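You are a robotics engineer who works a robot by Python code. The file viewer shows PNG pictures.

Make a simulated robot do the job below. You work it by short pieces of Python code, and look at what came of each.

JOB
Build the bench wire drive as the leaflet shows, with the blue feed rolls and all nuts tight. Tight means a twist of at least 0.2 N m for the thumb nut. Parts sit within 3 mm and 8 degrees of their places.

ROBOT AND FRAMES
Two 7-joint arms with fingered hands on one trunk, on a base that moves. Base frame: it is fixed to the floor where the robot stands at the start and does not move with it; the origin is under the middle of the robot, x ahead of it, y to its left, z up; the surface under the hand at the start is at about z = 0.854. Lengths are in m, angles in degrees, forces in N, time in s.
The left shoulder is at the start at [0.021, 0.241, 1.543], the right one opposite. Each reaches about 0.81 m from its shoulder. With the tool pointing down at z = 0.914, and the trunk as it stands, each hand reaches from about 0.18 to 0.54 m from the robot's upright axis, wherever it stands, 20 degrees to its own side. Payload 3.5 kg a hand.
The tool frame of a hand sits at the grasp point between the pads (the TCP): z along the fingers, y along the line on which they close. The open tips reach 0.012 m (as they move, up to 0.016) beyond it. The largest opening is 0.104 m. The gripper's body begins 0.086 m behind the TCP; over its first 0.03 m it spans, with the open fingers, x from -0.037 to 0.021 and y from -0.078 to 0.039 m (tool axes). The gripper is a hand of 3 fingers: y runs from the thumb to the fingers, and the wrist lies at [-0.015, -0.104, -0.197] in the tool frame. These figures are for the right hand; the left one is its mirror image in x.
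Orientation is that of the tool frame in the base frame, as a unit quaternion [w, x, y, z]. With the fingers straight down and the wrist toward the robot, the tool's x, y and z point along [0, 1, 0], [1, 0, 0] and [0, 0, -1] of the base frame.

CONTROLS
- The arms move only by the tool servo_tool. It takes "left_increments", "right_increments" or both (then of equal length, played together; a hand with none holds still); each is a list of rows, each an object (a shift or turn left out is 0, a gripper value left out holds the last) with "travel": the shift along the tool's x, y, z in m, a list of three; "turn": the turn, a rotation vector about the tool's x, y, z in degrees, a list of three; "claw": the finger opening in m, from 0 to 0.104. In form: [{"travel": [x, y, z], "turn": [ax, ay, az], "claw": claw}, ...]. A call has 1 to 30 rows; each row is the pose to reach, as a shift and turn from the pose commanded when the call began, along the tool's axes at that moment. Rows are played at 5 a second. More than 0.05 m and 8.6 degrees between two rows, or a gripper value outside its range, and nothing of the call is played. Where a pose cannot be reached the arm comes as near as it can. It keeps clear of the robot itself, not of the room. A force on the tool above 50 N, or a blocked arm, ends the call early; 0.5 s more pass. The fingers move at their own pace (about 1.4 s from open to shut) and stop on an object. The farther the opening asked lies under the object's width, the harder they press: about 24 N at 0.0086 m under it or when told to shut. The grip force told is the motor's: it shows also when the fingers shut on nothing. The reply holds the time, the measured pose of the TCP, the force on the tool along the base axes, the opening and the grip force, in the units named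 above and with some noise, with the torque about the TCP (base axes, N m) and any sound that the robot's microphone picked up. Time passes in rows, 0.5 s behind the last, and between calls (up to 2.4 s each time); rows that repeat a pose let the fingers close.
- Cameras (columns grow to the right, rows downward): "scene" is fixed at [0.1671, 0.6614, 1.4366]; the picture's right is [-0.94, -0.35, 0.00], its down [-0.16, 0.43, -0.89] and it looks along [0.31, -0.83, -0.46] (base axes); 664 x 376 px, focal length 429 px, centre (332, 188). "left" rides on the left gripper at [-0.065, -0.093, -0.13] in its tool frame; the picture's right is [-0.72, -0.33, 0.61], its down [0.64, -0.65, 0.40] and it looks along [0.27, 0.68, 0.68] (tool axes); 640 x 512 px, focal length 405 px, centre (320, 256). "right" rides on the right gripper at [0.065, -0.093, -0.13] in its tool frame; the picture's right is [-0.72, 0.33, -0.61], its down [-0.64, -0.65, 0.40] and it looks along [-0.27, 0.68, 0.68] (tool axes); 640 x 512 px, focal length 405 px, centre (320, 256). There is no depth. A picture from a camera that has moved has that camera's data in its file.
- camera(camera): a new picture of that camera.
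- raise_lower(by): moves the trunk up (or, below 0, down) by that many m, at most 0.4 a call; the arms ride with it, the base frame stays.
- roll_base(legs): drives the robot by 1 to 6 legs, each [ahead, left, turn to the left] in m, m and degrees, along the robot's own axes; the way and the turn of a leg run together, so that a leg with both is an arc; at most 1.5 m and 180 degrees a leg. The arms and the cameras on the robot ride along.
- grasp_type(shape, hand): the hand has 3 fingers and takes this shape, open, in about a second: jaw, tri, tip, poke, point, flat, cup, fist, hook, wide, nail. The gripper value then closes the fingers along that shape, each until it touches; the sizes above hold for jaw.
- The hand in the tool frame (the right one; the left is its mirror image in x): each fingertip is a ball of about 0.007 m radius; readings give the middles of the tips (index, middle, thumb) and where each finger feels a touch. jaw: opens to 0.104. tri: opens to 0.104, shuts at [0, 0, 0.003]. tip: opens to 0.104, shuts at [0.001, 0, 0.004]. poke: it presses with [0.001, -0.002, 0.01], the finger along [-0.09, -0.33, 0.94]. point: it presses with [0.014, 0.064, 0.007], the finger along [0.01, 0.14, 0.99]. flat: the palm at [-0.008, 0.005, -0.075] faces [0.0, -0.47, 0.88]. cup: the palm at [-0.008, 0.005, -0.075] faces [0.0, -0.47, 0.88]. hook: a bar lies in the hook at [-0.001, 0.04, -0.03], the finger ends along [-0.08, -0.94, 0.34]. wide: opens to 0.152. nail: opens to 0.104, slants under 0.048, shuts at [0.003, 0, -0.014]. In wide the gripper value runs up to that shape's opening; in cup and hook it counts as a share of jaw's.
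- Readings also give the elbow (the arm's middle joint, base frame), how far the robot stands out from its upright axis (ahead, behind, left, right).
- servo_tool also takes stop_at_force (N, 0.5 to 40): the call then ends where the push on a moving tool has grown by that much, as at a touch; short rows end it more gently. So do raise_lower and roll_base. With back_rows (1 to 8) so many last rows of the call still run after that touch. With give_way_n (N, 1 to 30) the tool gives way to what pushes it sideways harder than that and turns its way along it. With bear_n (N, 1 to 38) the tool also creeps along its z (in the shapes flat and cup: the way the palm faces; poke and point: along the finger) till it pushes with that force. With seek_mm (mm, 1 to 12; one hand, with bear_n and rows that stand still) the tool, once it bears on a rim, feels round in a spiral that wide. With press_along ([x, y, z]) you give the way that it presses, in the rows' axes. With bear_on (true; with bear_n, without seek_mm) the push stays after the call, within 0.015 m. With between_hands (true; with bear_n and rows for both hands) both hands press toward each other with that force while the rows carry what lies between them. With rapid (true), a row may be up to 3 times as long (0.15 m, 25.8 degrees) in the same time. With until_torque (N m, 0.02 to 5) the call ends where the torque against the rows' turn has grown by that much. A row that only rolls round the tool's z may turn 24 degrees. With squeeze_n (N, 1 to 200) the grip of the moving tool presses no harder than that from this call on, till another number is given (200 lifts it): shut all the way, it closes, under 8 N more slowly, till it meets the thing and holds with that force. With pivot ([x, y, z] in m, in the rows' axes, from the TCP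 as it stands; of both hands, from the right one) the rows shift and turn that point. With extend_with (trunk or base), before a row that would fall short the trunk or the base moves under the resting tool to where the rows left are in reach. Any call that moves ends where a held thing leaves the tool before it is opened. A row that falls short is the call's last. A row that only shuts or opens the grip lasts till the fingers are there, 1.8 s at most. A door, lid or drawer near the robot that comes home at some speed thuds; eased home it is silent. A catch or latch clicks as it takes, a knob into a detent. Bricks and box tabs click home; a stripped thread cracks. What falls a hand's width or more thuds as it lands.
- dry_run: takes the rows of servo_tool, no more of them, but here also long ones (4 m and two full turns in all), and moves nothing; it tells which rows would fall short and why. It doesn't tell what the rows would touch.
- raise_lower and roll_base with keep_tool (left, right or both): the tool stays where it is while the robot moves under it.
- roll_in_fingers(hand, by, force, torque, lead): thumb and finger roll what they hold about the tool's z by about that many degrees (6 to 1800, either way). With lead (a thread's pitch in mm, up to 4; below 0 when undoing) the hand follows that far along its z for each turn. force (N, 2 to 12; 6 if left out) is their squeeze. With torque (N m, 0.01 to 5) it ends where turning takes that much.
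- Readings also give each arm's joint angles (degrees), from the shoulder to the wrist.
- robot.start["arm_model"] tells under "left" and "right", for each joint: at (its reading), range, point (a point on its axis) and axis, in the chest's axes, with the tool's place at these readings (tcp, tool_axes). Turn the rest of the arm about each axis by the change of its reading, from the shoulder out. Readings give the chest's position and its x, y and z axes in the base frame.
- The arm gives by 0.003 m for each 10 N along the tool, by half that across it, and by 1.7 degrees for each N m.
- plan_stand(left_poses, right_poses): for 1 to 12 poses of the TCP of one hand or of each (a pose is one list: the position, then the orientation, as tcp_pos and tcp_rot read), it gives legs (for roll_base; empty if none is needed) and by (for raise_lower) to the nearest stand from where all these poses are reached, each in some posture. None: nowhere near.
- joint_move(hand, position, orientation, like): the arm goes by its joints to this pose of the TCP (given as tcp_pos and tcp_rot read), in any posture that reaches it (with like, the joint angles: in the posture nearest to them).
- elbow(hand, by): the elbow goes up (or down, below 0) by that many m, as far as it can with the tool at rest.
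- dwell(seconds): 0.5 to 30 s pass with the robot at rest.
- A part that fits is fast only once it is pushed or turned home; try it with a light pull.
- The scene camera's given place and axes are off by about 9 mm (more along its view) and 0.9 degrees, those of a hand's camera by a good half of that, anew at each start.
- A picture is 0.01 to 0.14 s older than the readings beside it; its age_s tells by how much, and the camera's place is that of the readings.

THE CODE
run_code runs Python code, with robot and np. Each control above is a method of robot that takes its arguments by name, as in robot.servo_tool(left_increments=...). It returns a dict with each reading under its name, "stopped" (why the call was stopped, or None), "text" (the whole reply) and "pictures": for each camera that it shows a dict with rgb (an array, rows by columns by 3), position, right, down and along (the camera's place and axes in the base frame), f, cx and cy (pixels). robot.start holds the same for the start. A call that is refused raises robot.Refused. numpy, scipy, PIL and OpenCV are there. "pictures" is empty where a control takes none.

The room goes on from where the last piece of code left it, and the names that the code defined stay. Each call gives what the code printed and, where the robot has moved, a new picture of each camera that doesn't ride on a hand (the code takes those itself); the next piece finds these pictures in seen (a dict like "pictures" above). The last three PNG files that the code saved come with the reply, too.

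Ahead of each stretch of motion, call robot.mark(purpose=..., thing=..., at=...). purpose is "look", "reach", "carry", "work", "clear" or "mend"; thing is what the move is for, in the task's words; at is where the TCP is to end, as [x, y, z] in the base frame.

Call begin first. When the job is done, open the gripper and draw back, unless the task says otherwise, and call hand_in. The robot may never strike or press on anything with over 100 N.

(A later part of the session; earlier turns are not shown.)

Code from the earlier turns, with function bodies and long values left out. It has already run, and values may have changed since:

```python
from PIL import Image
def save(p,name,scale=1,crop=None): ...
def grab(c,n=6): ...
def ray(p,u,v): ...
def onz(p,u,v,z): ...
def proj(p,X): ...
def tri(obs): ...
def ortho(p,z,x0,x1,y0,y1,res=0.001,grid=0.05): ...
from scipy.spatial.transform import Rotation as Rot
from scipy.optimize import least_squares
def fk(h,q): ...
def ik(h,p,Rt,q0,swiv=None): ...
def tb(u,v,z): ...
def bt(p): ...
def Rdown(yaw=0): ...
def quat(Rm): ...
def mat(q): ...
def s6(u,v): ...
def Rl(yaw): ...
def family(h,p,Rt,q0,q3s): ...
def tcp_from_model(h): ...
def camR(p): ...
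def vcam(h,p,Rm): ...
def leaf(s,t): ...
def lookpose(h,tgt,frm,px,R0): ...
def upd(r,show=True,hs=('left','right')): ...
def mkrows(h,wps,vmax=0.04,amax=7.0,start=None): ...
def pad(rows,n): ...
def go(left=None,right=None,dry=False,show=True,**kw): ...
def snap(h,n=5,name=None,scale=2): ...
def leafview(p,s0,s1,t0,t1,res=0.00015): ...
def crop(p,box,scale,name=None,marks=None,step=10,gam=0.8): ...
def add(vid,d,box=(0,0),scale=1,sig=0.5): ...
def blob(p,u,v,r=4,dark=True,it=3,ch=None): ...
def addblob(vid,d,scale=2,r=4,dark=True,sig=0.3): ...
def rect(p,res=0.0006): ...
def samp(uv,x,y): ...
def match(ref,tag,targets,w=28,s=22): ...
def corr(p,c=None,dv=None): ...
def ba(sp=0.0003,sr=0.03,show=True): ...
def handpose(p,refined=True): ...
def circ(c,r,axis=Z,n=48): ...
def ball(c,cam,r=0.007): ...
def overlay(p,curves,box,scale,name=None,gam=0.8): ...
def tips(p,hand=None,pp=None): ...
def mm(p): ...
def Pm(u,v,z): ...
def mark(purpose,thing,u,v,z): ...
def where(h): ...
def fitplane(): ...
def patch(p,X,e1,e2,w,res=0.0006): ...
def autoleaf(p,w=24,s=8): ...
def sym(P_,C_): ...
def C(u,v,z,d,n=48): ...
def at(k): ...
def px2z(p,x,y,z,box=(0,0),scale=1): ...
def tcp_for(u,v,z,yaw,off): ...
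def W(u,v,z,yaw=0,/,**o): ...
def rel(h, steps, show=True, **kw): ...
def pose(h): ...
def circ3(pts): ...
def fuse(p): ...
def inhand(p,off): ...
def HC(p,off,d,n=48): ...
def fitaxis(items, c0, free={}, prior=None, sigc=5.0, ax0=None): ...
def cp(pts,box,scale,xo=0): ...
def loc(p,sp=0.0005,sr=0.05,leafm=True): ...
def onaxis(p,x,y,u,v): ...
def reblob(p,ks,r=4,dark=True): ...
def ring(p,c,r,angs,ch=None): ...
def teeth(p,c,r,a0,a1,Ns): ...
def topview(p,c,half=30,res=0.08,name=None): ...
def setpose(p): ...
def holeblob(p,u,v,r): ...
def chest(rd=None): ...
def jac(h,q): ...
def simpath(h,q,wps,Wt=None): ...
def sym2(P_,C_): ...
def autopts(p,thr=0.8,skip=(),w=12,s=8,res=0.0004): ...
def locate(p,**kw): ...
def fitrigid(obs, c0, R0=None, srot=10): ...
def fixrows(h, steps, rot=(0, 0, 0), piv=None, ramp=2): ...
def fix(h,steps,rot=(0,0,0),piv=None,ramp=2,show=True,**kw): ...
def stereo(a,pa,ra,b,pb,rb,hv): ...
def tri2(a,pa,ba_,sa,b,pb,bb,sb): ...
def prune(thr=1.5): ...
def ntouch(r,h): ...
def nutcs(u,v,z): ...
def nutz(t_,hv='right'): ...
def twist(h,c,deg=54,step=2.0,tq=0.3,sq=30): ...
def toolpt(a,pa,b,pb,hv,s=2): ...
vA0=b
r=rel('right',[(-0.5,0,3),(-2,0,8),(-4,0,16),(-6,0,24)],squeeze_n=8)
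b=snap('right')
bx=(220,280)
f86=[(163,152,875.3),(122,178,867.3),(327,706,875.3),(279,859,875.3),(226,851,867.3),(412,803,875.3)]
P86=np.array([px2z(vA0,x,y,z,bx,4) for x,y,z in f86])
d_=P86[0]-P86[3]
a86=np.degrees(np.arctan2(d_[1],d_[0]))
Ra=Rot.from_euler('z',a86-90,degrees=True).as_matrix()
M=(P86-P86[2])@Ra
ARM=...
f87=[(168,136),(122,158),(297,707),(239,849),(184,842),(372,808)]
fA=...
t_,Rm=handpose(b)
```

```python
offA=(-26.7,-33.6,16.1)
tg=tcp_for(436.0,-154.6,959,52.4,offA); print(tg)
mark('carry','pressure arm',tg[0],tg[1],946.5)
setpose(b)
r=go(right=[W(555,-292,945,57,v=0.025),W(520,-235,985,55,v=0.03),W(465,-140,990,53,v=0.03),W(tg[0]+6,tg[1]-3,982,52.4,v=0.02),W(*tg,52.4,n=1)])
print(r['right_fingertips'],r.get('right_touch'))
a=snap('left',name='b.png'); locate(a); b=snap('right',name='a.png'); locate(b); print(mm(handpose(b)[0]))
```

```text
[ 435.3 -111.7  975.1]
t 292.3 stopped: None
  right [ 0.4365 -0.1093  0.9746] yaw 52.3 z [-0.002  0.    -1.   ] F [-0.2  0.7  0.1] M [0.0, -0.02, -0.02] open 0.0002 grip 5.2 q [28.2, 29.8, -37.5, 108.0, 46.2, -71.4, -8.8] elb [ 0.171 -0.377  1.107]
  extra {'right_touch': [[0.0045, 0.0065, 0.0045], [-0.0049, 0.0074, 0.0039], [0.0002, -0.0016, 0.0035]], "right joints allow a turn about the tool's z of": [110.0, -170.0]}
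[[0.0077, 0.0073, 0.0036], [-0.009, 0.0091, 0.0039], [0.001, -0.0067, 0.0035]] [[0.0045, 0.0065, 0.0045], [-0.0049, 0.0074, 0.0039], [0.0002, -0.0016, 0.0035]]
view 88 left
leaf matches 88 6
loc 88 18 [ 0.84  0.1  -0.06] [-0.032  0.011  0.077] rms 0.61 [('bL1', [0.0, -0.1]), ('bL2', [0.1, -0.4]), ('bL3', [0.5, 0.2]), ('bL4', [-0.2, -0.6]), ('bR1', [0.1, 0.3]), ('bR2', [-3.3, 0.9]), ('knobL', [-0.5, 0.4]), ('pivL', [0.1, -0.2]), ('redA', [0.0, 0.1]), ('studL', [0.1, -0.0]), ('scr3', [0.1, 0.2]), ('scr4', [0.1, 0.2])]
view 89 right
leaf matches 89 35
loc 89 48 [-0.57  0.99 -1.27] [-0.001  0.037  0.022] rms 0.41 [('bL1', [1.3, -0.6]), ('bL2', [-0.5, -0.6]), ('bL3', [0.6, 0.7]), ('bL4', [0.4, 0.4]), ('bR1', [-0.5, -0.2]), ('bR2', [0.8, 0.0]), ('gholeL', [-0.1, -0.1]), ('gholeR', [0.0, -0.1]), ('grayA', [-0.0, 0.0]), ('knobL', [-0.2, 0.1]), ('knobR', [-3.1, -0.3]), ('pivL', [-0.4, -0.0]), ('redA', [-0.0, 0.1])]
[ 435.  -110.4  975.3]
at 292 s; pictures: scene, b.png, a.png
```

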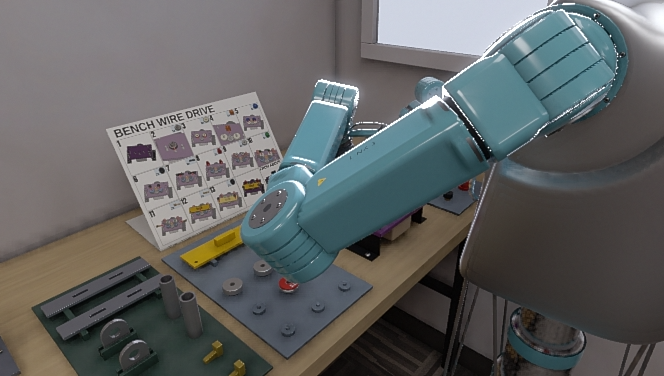

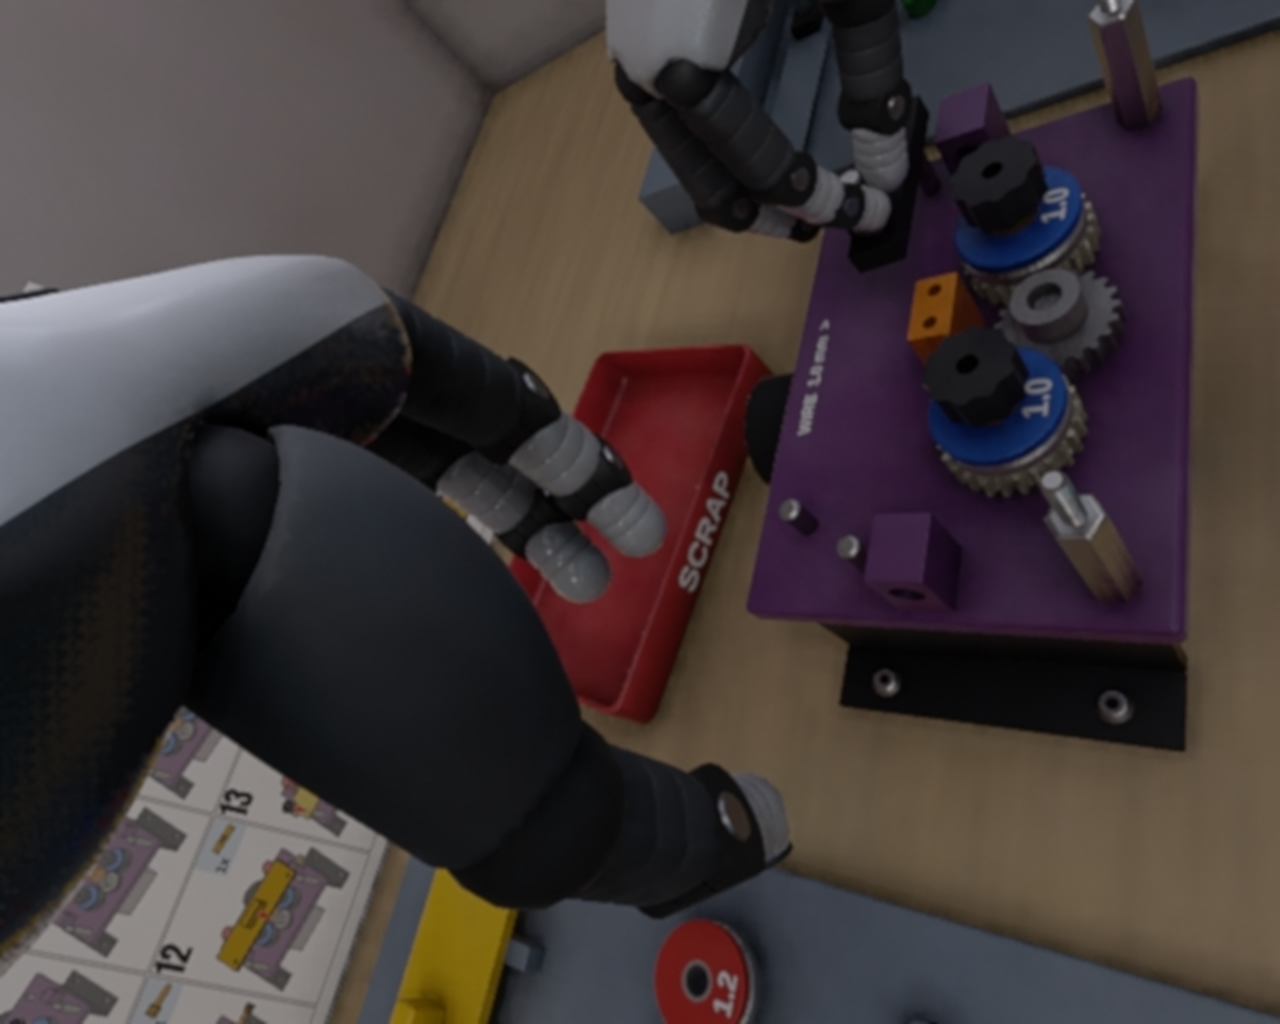

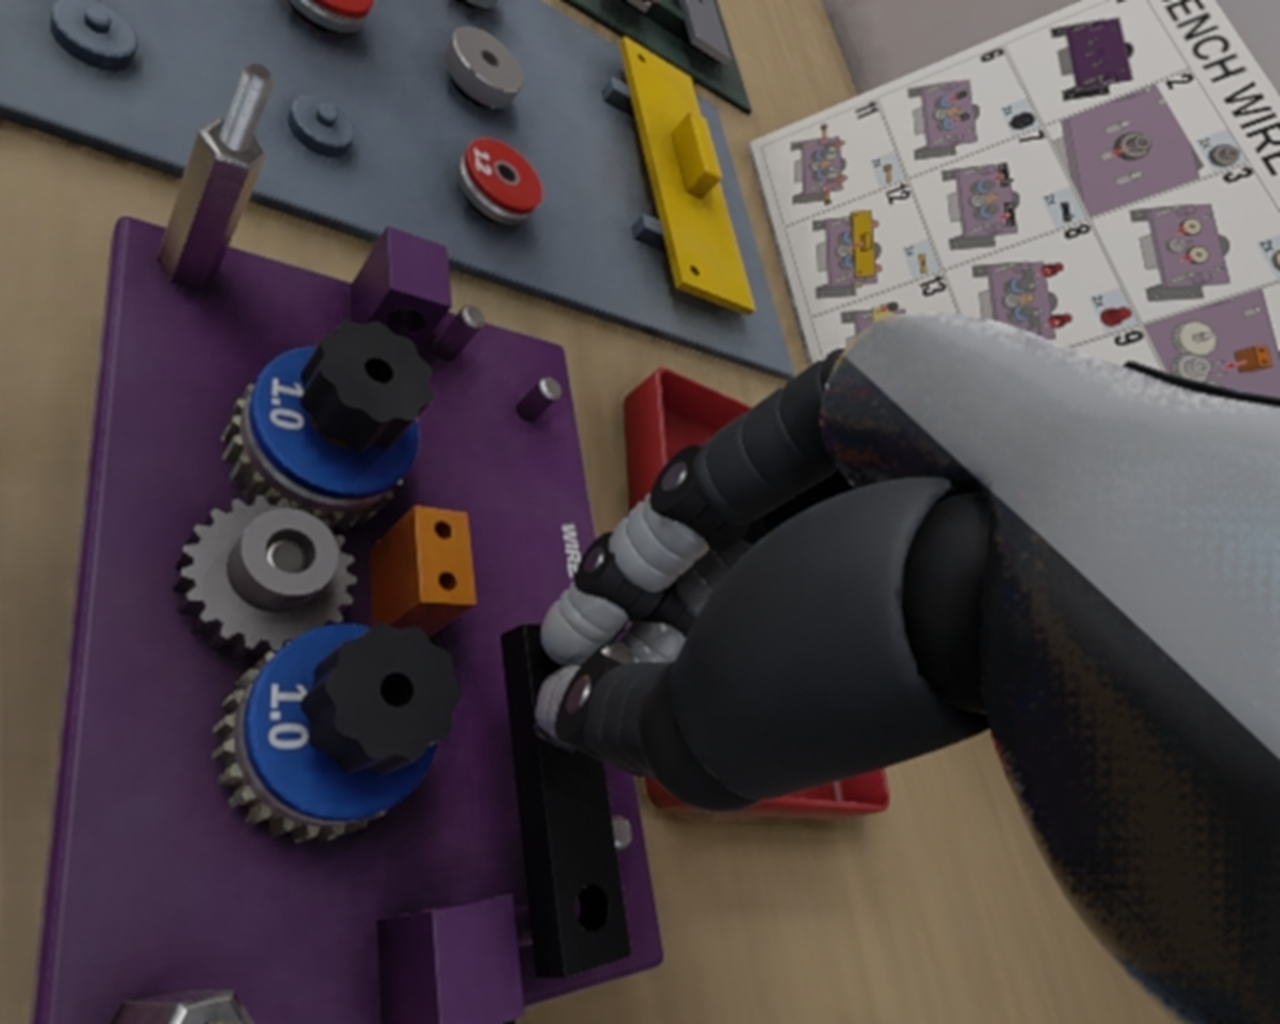

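```python
def armcurves(f):
    top=[(-8.7,58.5,0),(8.5,58.5,0),(8.5,-11.3,0),(-8.7,-11.3,0)]
    cs=[]
    for dz in (0,-8):
        pts=[]
        for i in range(4):
            p0,p1=np.array(top[i]),np.array(top[(i+1)%4]); n=int(np.linalg.norm(p1-p0)/2)
            pts+=[p0+(p1-p0)*k/n+[0,0,dz] for k in range(n)]
        cs.append((np.array([Pm(*f(q)) for q in pts]),0 if dz==0 else 1))
    tt=np.linspace(0,2*np.pi,20,endpoint=False)
    cs.append((np.array([Pm(*f((4.2*np.cos(x),4.2*np.sin(x),0))) for x in tt]),2))
    cs.append((np.array([Pm(*f((4*np.cos(x),46.2+4*np.sin(x),20))) for x in tt]),2))
    return cs
crop(b,(235,300,345,500),6,'a.png',gam=0.5)
crop(a,(405,35,505,145),10,'b.png',gam=0.5)
```

```text
at 292 s; pictures: a.png, b.png
```

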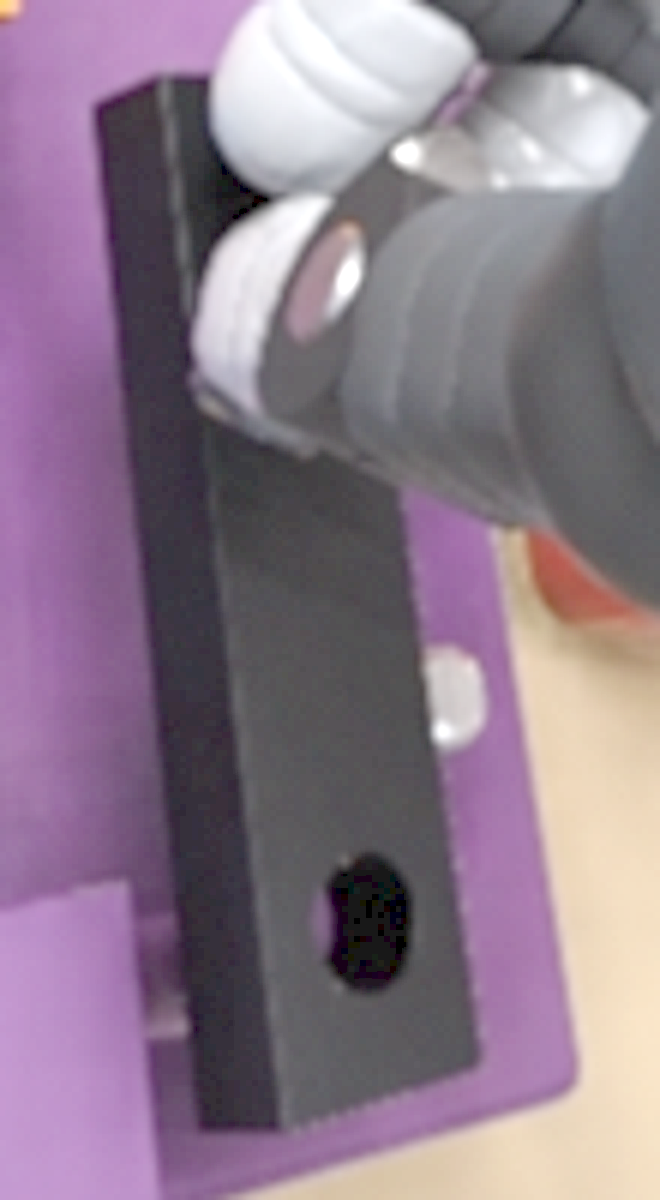

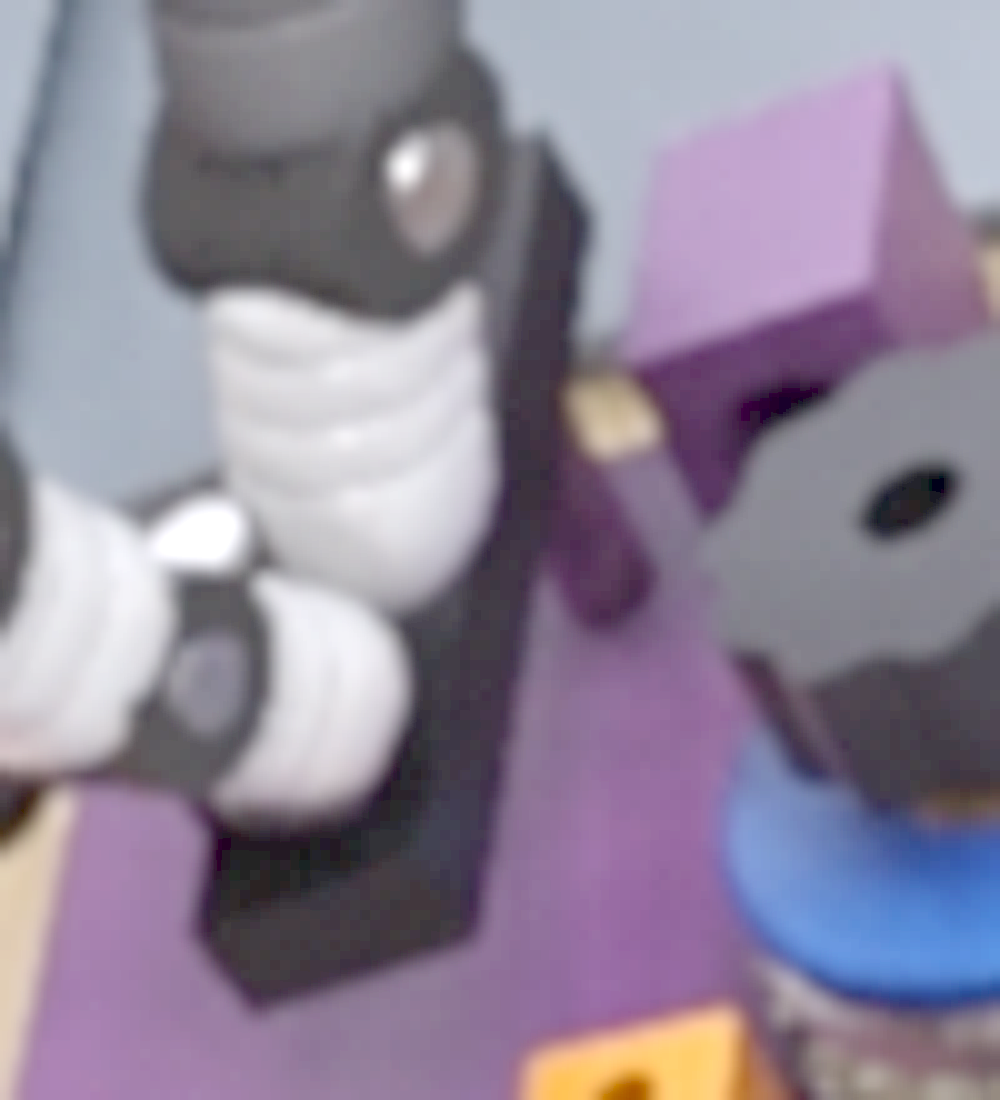

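```python
def armmodel(d):
    w,th,y0,y1,hp=d
    return dict(pL=(-w,y1,0),pLb=(-w,y1,-th),hole=(0,0,0),hL=(-w,y0,0),hLb=(-w,y0,-th),hR=(w,y0,0),hRb=(w,y0,-th),pR=(w,y1,0),pRb=(w,y1,-th),pin=(0,46.2,hp),holeb=(0,0,-th))
AD0=np.array([8.7,8.3,-11.3,58.6,20.]); ADs=np.array([.4,.8,.5,.5,1.])
def fitarm(obs,c0,yaw0=0):
    R0=Rot.from_euler('z',yaw0,degrees=True).as_matrix()
    def X(x,q): return np.array(c0)+x[:3]+Rot.from_rotvec(np.radians(x[3:6])).as_matrix()@R0@np.array(q,float)
    def f(x):
        m=armmodel(x[6:]); return np.r_[np.concatenate([(proj(corr(p),Pm(*X(x,m[k])))-px)/0.4 for p,px,k in obs]),x[:3]/10,x[3:6]/10,(x[6:]-AD0)/ADs]
    s=least_squares(f,np.r_[np.zeros(6),AD0],loss='soft_l1'); sd=np.sqrt(np.diag(np.linalg.inv(s.jac.T@s.jac))); m=armmodel(s.x[6:])
    print('hole',X(s.x,m['hole']).round(2),'holeb',X(s.x,m['holeb']).round(2),'pin',X(s.x,(0,46.2,0)).round(2),'rot',s.x[3:6].round(2),'dims',s.x[6:].round(2),'sd',sd[:6].round(2),'res',(s.fun[:-11]*0.4).round(1))
    return (lambda q:X(s.x,q)),s.x
ob=[(b,cp([q],(235,300),6)[0],k) for k,q in dict(pL=(160,74),pLb=(95,106),hole=(361,923),hL=(283,1134),hLb=(200,1131),hR=(482,1065)).items()]
ob+=[(a,cp([q],(405,35),10)[0],k) for k,q in dict(hL=(542,130),hLb=(592,212),pLb=(476,938),pRb=(255,1012),pR=(192,932),pin=(200,535)).items()]
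fA,xA=fitarm(ob,(436,-154.6,959))
pv=at('pivR'); print(pv,at('pivL'))
cs=armcurves(fA)+[(C(pv[0],pv[1],z,8,24),3) for z in (922.3,pv[2])]
overlay(b,cs,(235,300,345,500),6,'a.png',gam=0.5); overlay(a,cs,(405,35,505,145),10,'b.png',gam=0.5)
```

```text
hole [ 436.91 -152.82  958.31] holeb [ 436.54 -152.4   949.28] pin [ 436.31 -106.67  960.46] rot [2.65 2.34 0.8 ] dims [  8.51   9.05 -10.8   59.36  20.62] sd [0.24 0.15 0.34 0.4  0.95 0.26] res [-0.3  0.  -0.4 -0.1  0.2 -0.  -0.  -0.   0.6 -0.1 -0.2  0.4  0.2 -0.2  0.1  0.8  0.   0.1 -0.4 -0.5 -0.  -0.5 -0.8  0.5]
[ 436.1453 -154.559   939.8668] [438.3527   9.0694 939.8546]
at 292 s; pictures: a.png, b.png
```

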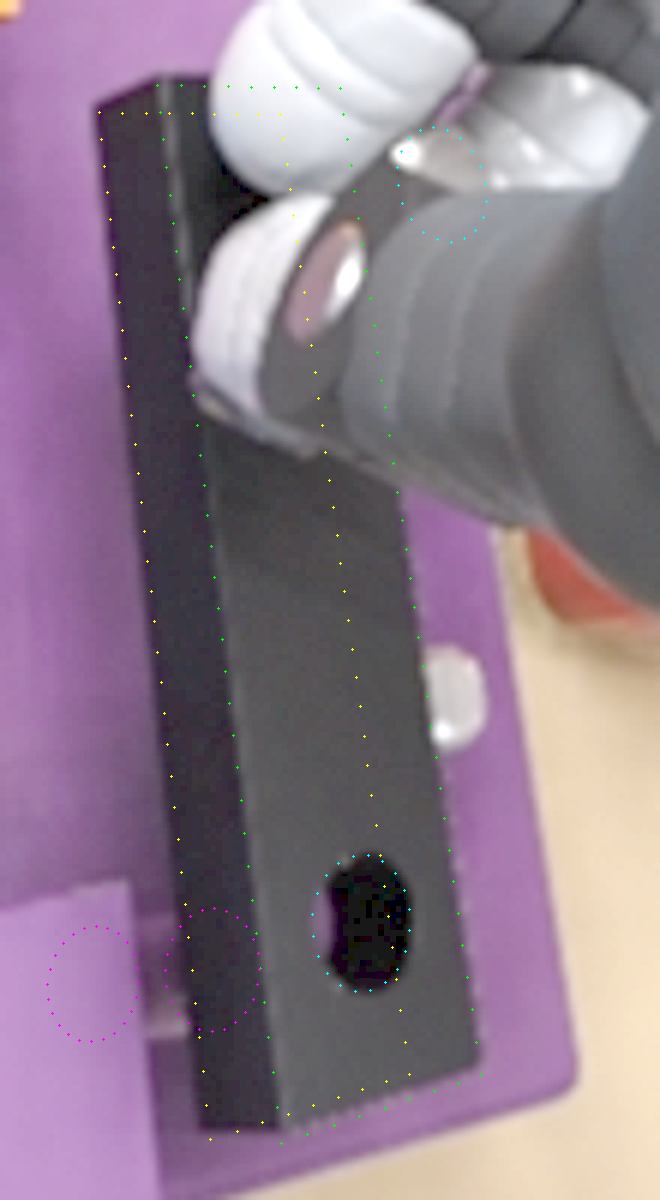

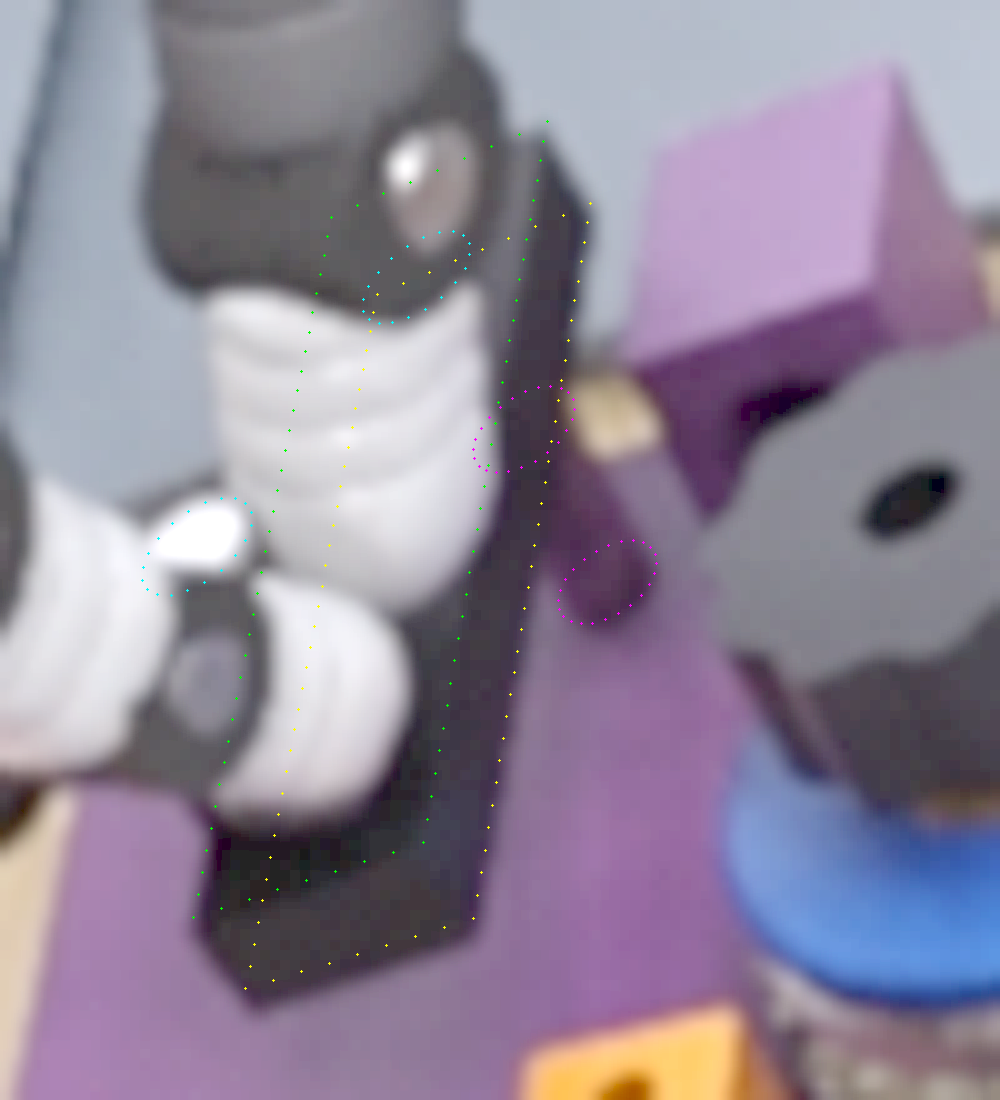

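```python
hb=fA((0,0,-9.05)); print(hb)
```

```text
[ 436.5362 -152.4006  949.2812]
at 292 s; pictures: none, as the robot has not moved
```

```python
mark('carry','pressure arm',436,-109,945)
r=fix('right',[(-0.2,-1.1,-3),(-0.4,-2.15,-6.5)],rot=(-2.65,-2.0,-1.55),piv=hb)
a=snap('left'); locate(a); b=snap('right'); locate(b); print(mm(handpose(b)[0]))
print(r['right_fingertips'],r.get('right_touch'))
crop(b,(235,300,345,500),6,'a.png',gam=0.5)
crop(a,(405,45,505,155),10,'b.png',gam=0.5)
```

```text
t 293.3 stopped: None
  right [ 0.4356 -0.1122  0.9666] yaw 50.7 z [ 0.035 -0.044 -0.998] F [ 0.6 -0.5 -1. ] M [0.01, 0.01, 0.03] open 0.0002 grip 5.4 q [27.0, 29.5, -38.8, 109.1, 40.6, -70.9, -6.7] elb [ 0.169 -0.376  1.102]
  extra {'right_touch': [[0.0043, 0.0069, 0.0046], [-0.0049, 0.0065, 0.0044], [-0.0004, -0.0014, 0.0032]], "right joints allow a turn about the tool's z of": [100.0, -180.0]}
view 90 left
leaf matches 90 6
loc 90 17 [ 0.86  0.07 -0.1 ] [-0.029  0.008  0.08 ] rms 0.22 [('bL1', [0.0, -0.1]), ('bL2', [0.1, -0.4]), ('bL3', [0.1, 0.3]), ('bL4', [-0.3, -0.5]), ('bR1', [0.1, 0.4]), ('knobL', [-0.5, 0.5]), ('pivL', [0.1, -0.3]), ('redA', [-0.1, -0.2]), ('studL', [0.2, -0.1]), ('scr3', [0.1, 0.2]), ('scr4', [0.0, 0.2])]
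view 91 right
leaf matches 91 33
loc 91 43 [ 0.02  0.74 -0.29] [ 0.088 -0.021 -0.038] rms 0.28 [('bL2', [0.2, 0.3]), ('bL3', [1.7, -0.2]), ('bL4', [0.6, 0.2]), ('bR1', [-0.5, 0.5]), ('bR2', [-0.6, 0.8]), ('gholeR', [0.0, 0.0]), ('knobL', [-0.2, 0.1]), ('knobR', [0.5, -0.6]), ('pivL', [-0.3, -0.5]), ('redA', [-0.0, -0.2])]
[ 435.4 -112.4  966.6]
[[0.0077, 0.0073, 0.0036], [-0.009, 0.0091, 0.0039], [0.001, -0.0067, 0.0035]] [[0.0043, 0.0069, 0.0046], [-0.0049, 0.0065, 0.0044], [-0.0004, -0.0014, 0.0032]]
at 293 s; pictures: scene, a.png, b.png
```

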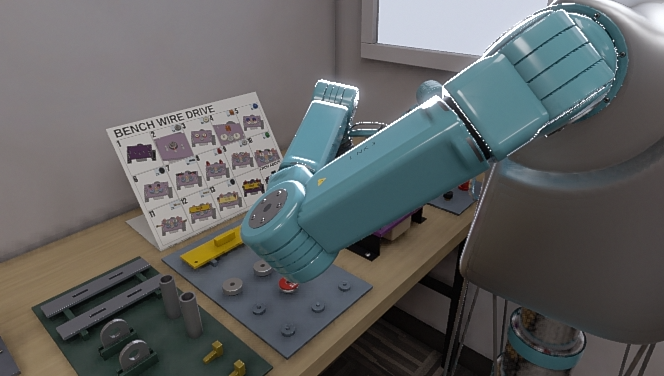

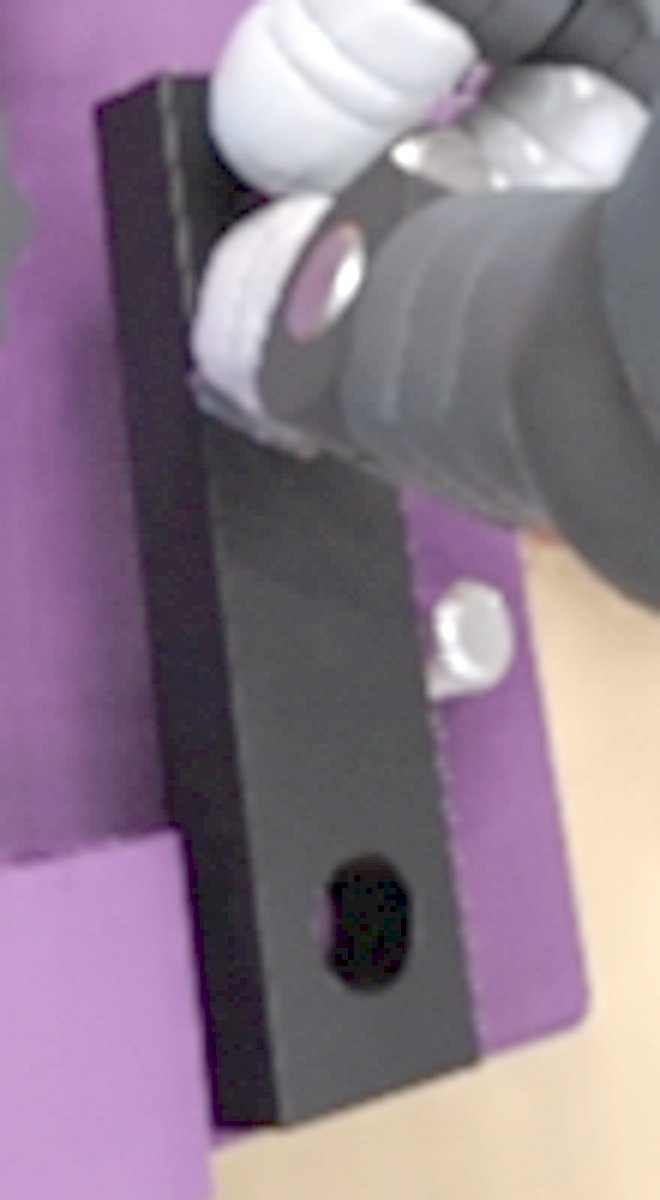

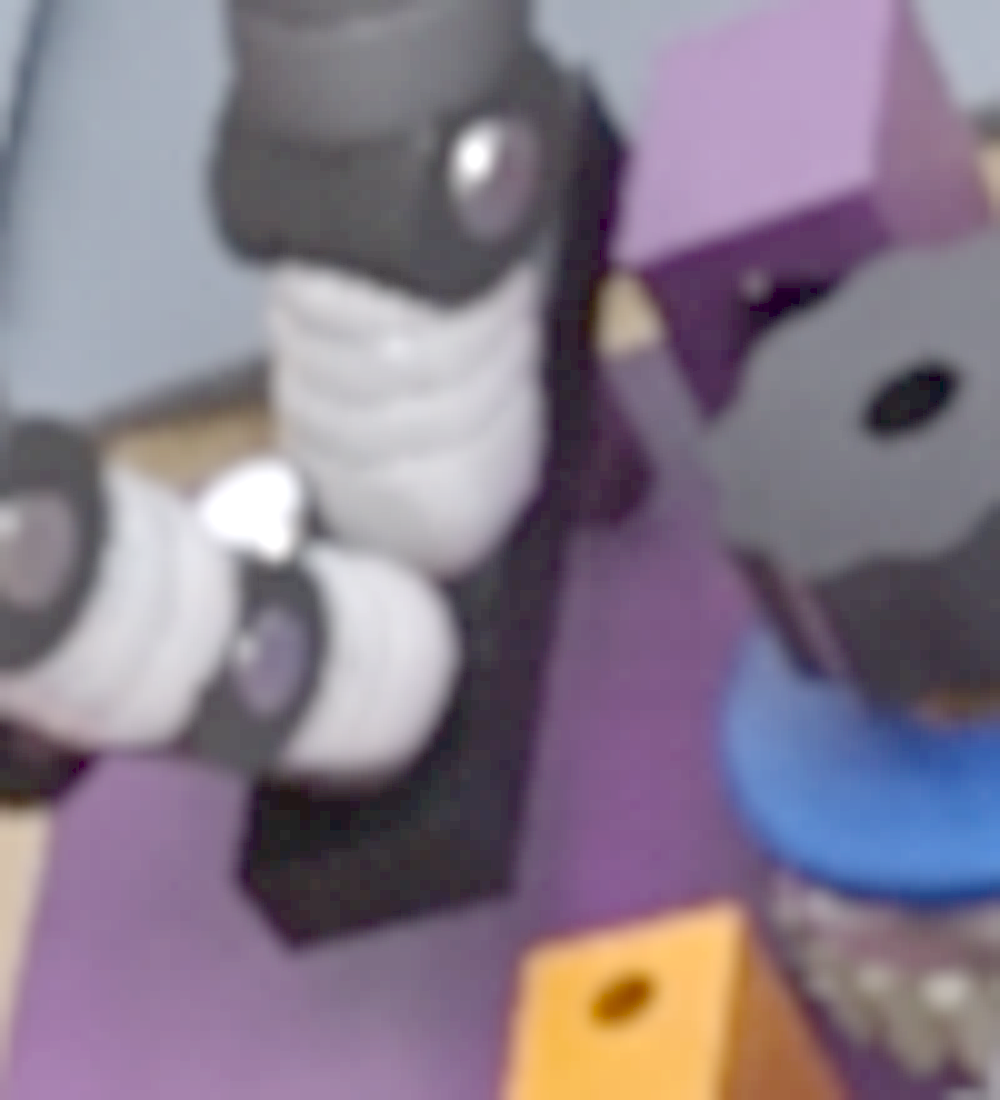

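```python
ob=[(b,cp([q],(235,300),6)[0],k) for k,q in dict(pL=(160,73),pLb=(95,105),hole=(362,923),hL=(284,1132),hR=(483,1064)).items()]
ob+=[(a,cp([q],(405,45),10)[0],k) for k,q in dict(hL=(583,65),hLb=(628,152),pLb=(516,893),pRb=(295,953),pR=(236,875),pin=(252,508)).items()]
AD0=np.array([8.55,9.0,-10.9,59.2,20.4]); ADs=np.array([.2,.3,.3,.3,.5])
fA,xA=fitarm(ob,(436,-154.6,952))
```

```text
hole [ 436.79 -155.48  951.77] holeb [ 436.72 -155.46  942.71] pin [ 437.21 -109.28  951.89] rot [ 0.16  0.41 -0.52] dims [  8.48   9.06 -10.72  59.31  20.31] sd [0.19 0.14 0.25 0.3  0.7  0.24] res [-0.4  0.  -0.5 -0.   0.2 -0.2  0.2 -0.  -0.3  0.2  0.1  0.   0.1  0.1 -0.4  0.  -0.5 -0.4  0.  -0.1 -0.2  0.1]
at 293 s; pictures: none, as the robot has not moved
```

```python
r=rel('right',[(-0.55,0.85,-0.5),(-0.55,0.85,-2),(-0.55,0.85,-4),(-0.55,0.85,-6),(-0.55,0.85,-8)],stop_at_force=2.5)
a=snap('left'); locate(a); b=snap('right'); locate(b); print(mm(handpose(b)[0]))
print(r['right_fingertips'],r.get('right_touch'))
crop(b,(235,300,345,500),6,'a.png',gam=0.5)
crop(a,(405,45,505,155),10,'b.png',gam=0.5)
```

```text
t 294.7 stopped: None
  right [ 0.4351 -0.1109  0.9584] yaw 50.5 z [ 0.035 -0.042 -0.998] F [-0.  -0.4  0. ] M [0.01, -0.02, 0.02] open 0.0003 grip 5.2 q [26.4, 29.2, -39.1, 108.1, 39.9, -69.7, -7.0] elb [ 0.165 -0.373  1.099]
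  extra {'right_touch': [[0.004, 0.0066, 0.004], [-0.0048, 0.0071, 0.0039], [-0.0001, -0.0017, 0.003]], "right joints allow a turn about the tool's z of": [100.0, -180.0]}
view 92 left
leaf matches 92 6
loc 92 17 [ 0.76  0.03 -0.12] [-0.033  0.019  0.074] rms 0.25 [('bL1', [0.0, -0.0]), ('bL2', [0.2, -0.7]), ('bL3', [0.3, 0.3]), ('bL4', [-0.2, -0.5]), ('bR1', [0.1, 0.5]), ('knobL', [-0.5, 0.5]), ('pivL', [0.1, -0.2]), ('redA', [0.0, 0.1]), ('studL', [0.2, -0.0]), ('scr3', [0.1, 0.3]), ('scr4', [0.0, 0.3])]
view 93 right
leaf matches 93 34
loc 93 43 [0.42 0.5  0.36] [-0.019 -0.012  0.03 ] rms 0.32 [('bL3', [2.7, -0.3]), ('bL4', [0.7, 0.3]), ('bR1', [-0.1, 0.0]), ('bR2', [-0.4, 0.4]), ('gholeR', [0.1, 0.1]), ('knobL', [0.0, -0.1]), ('knobR', [0.1, -0.4]), ('pivL', [-0.0, -0.3]), ('redA', [-0.1, -0.1])]
[ 435.2 -111.6  958.2]
[[0.0077, 0.0073, 0.0036], [-0.009, 0.0091, 0.0039], [0.001, -0.0067, 0.0035]] [[0.004, 0.0066, 0.004], [-0.0048, 0.0071, 0.0039], [-0.0001, -0.0017, 0.003]]
at 295 s; pictures: scene, a.png, b.png
```

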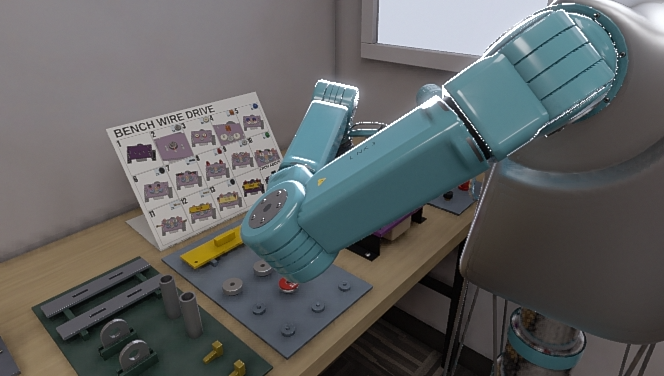

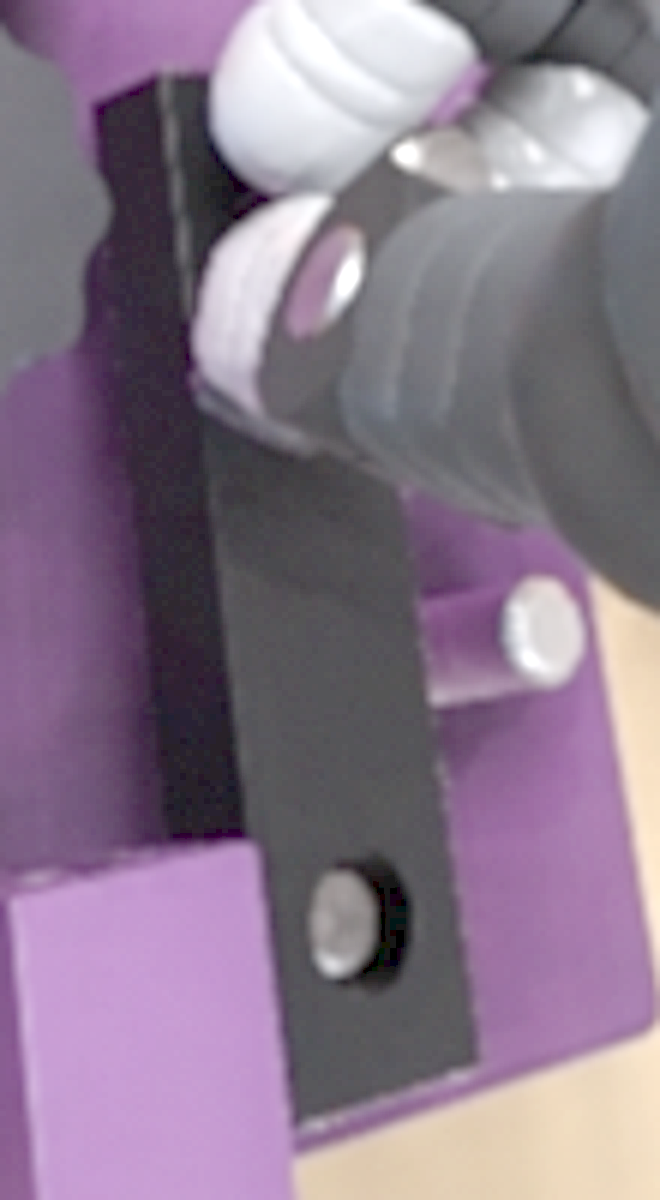

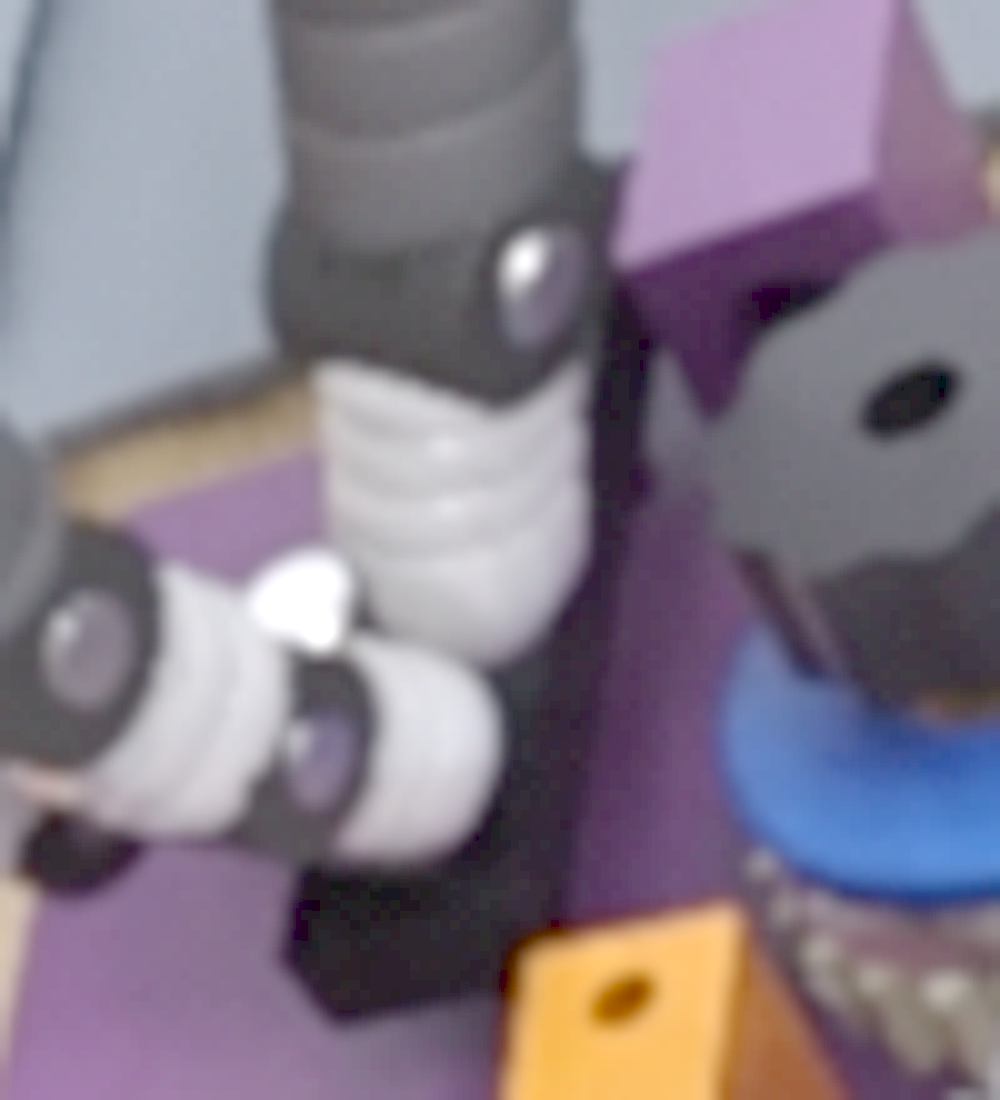

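```python
r=rel('right',[(0,0,-d) for d in (4,8,10,11.5,12.5,13.5,14.5)],stop_at_force=3)
a=snap('left'); locate(a); b=snap('right'); locate(b); print(mm(handpose(b)[0]))
print(r['right_fingertips'],r.get('right_touch'))
crop(b,(235,300,345,500),6,'a.png',gam=0.5)
crop(a,(415,65,515,175),10,'b.png',gam=0.5)
```

```text
t 296.3 stopped: None
  right [ 0.4359 -0.111   0.946 ] yaw 50.5 z [ 0.035 -0.042 -0.998] F [-1.5  0.2  1.1] M [-0.01, 0.0, 0.01] open 0.0003 grip 5.4 q [25.5, 29.0, -39.6, 106.4, 39.3, -67.6, -8.0] elb [ 0.162 -0.371  1.098]
  extra {'right_touch': [[0.0042, 0.0061, 0.0035], [-0.005, 0.008, 0.0036], [0.0002, -0.0017, 0.0023]], "right joints allow a turn about the tool's z of": [90.0, -180.0]}
view 94 left
leaf matches 94 6
loc 94 19 [ 0.78  0.1  -0.11] [-0.024  0.012  0.075] rms 0.41 [('bL1', [-0.0, -0.0]), ('bL2', [0.2, -0.4]), ('bL3', [0.3, 0.2]), ('bL4', [-0.1, -0.5]), ('bR1', [0.1, 0.5]), ('knobL', [-0.6, 0.5]), ('knobR', [-0.1, 0.7]), ('pivL', [0.1, -0.3]), ('redA', [0.0, 0.0]), ('studL', [0.1, 0.1]), ('scr3', [0.1, 0.2]), ('scr4', [0.1, 0.2]), ('blk2', [-0.2, -2.0])]
view 95 right
leaf matches 95 32
loc 95 39 [0.21 0.4  0.6 ] [-0.013  0.026  0.071] rms 0.20 [('bL4', [0.2, 0.3]), ('bR1', [-0.2, -0.0]), ('gholeR', [0.1, -0.1]), ('knobL', [-0.3, -0.0]), ('pivL', [-0.3, -1.5]), ('pivR', [0.1, -0.1]), ('redA', [-0.0, -0.1])]
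[ 435.9 -111.6  945.8]
[[0.0077, 0.0073, 0.0036], [-0.009, 0.0091, 0.0039], [0.001, -0.0067, 0.0035]] [[0.0042, 0.0061, 0.0035], [-0.005, 0.008, 0.0036], [0.0002, -0.0017, 0.0023]]
at 296 s; pictures: scene, a.png, b.png
```

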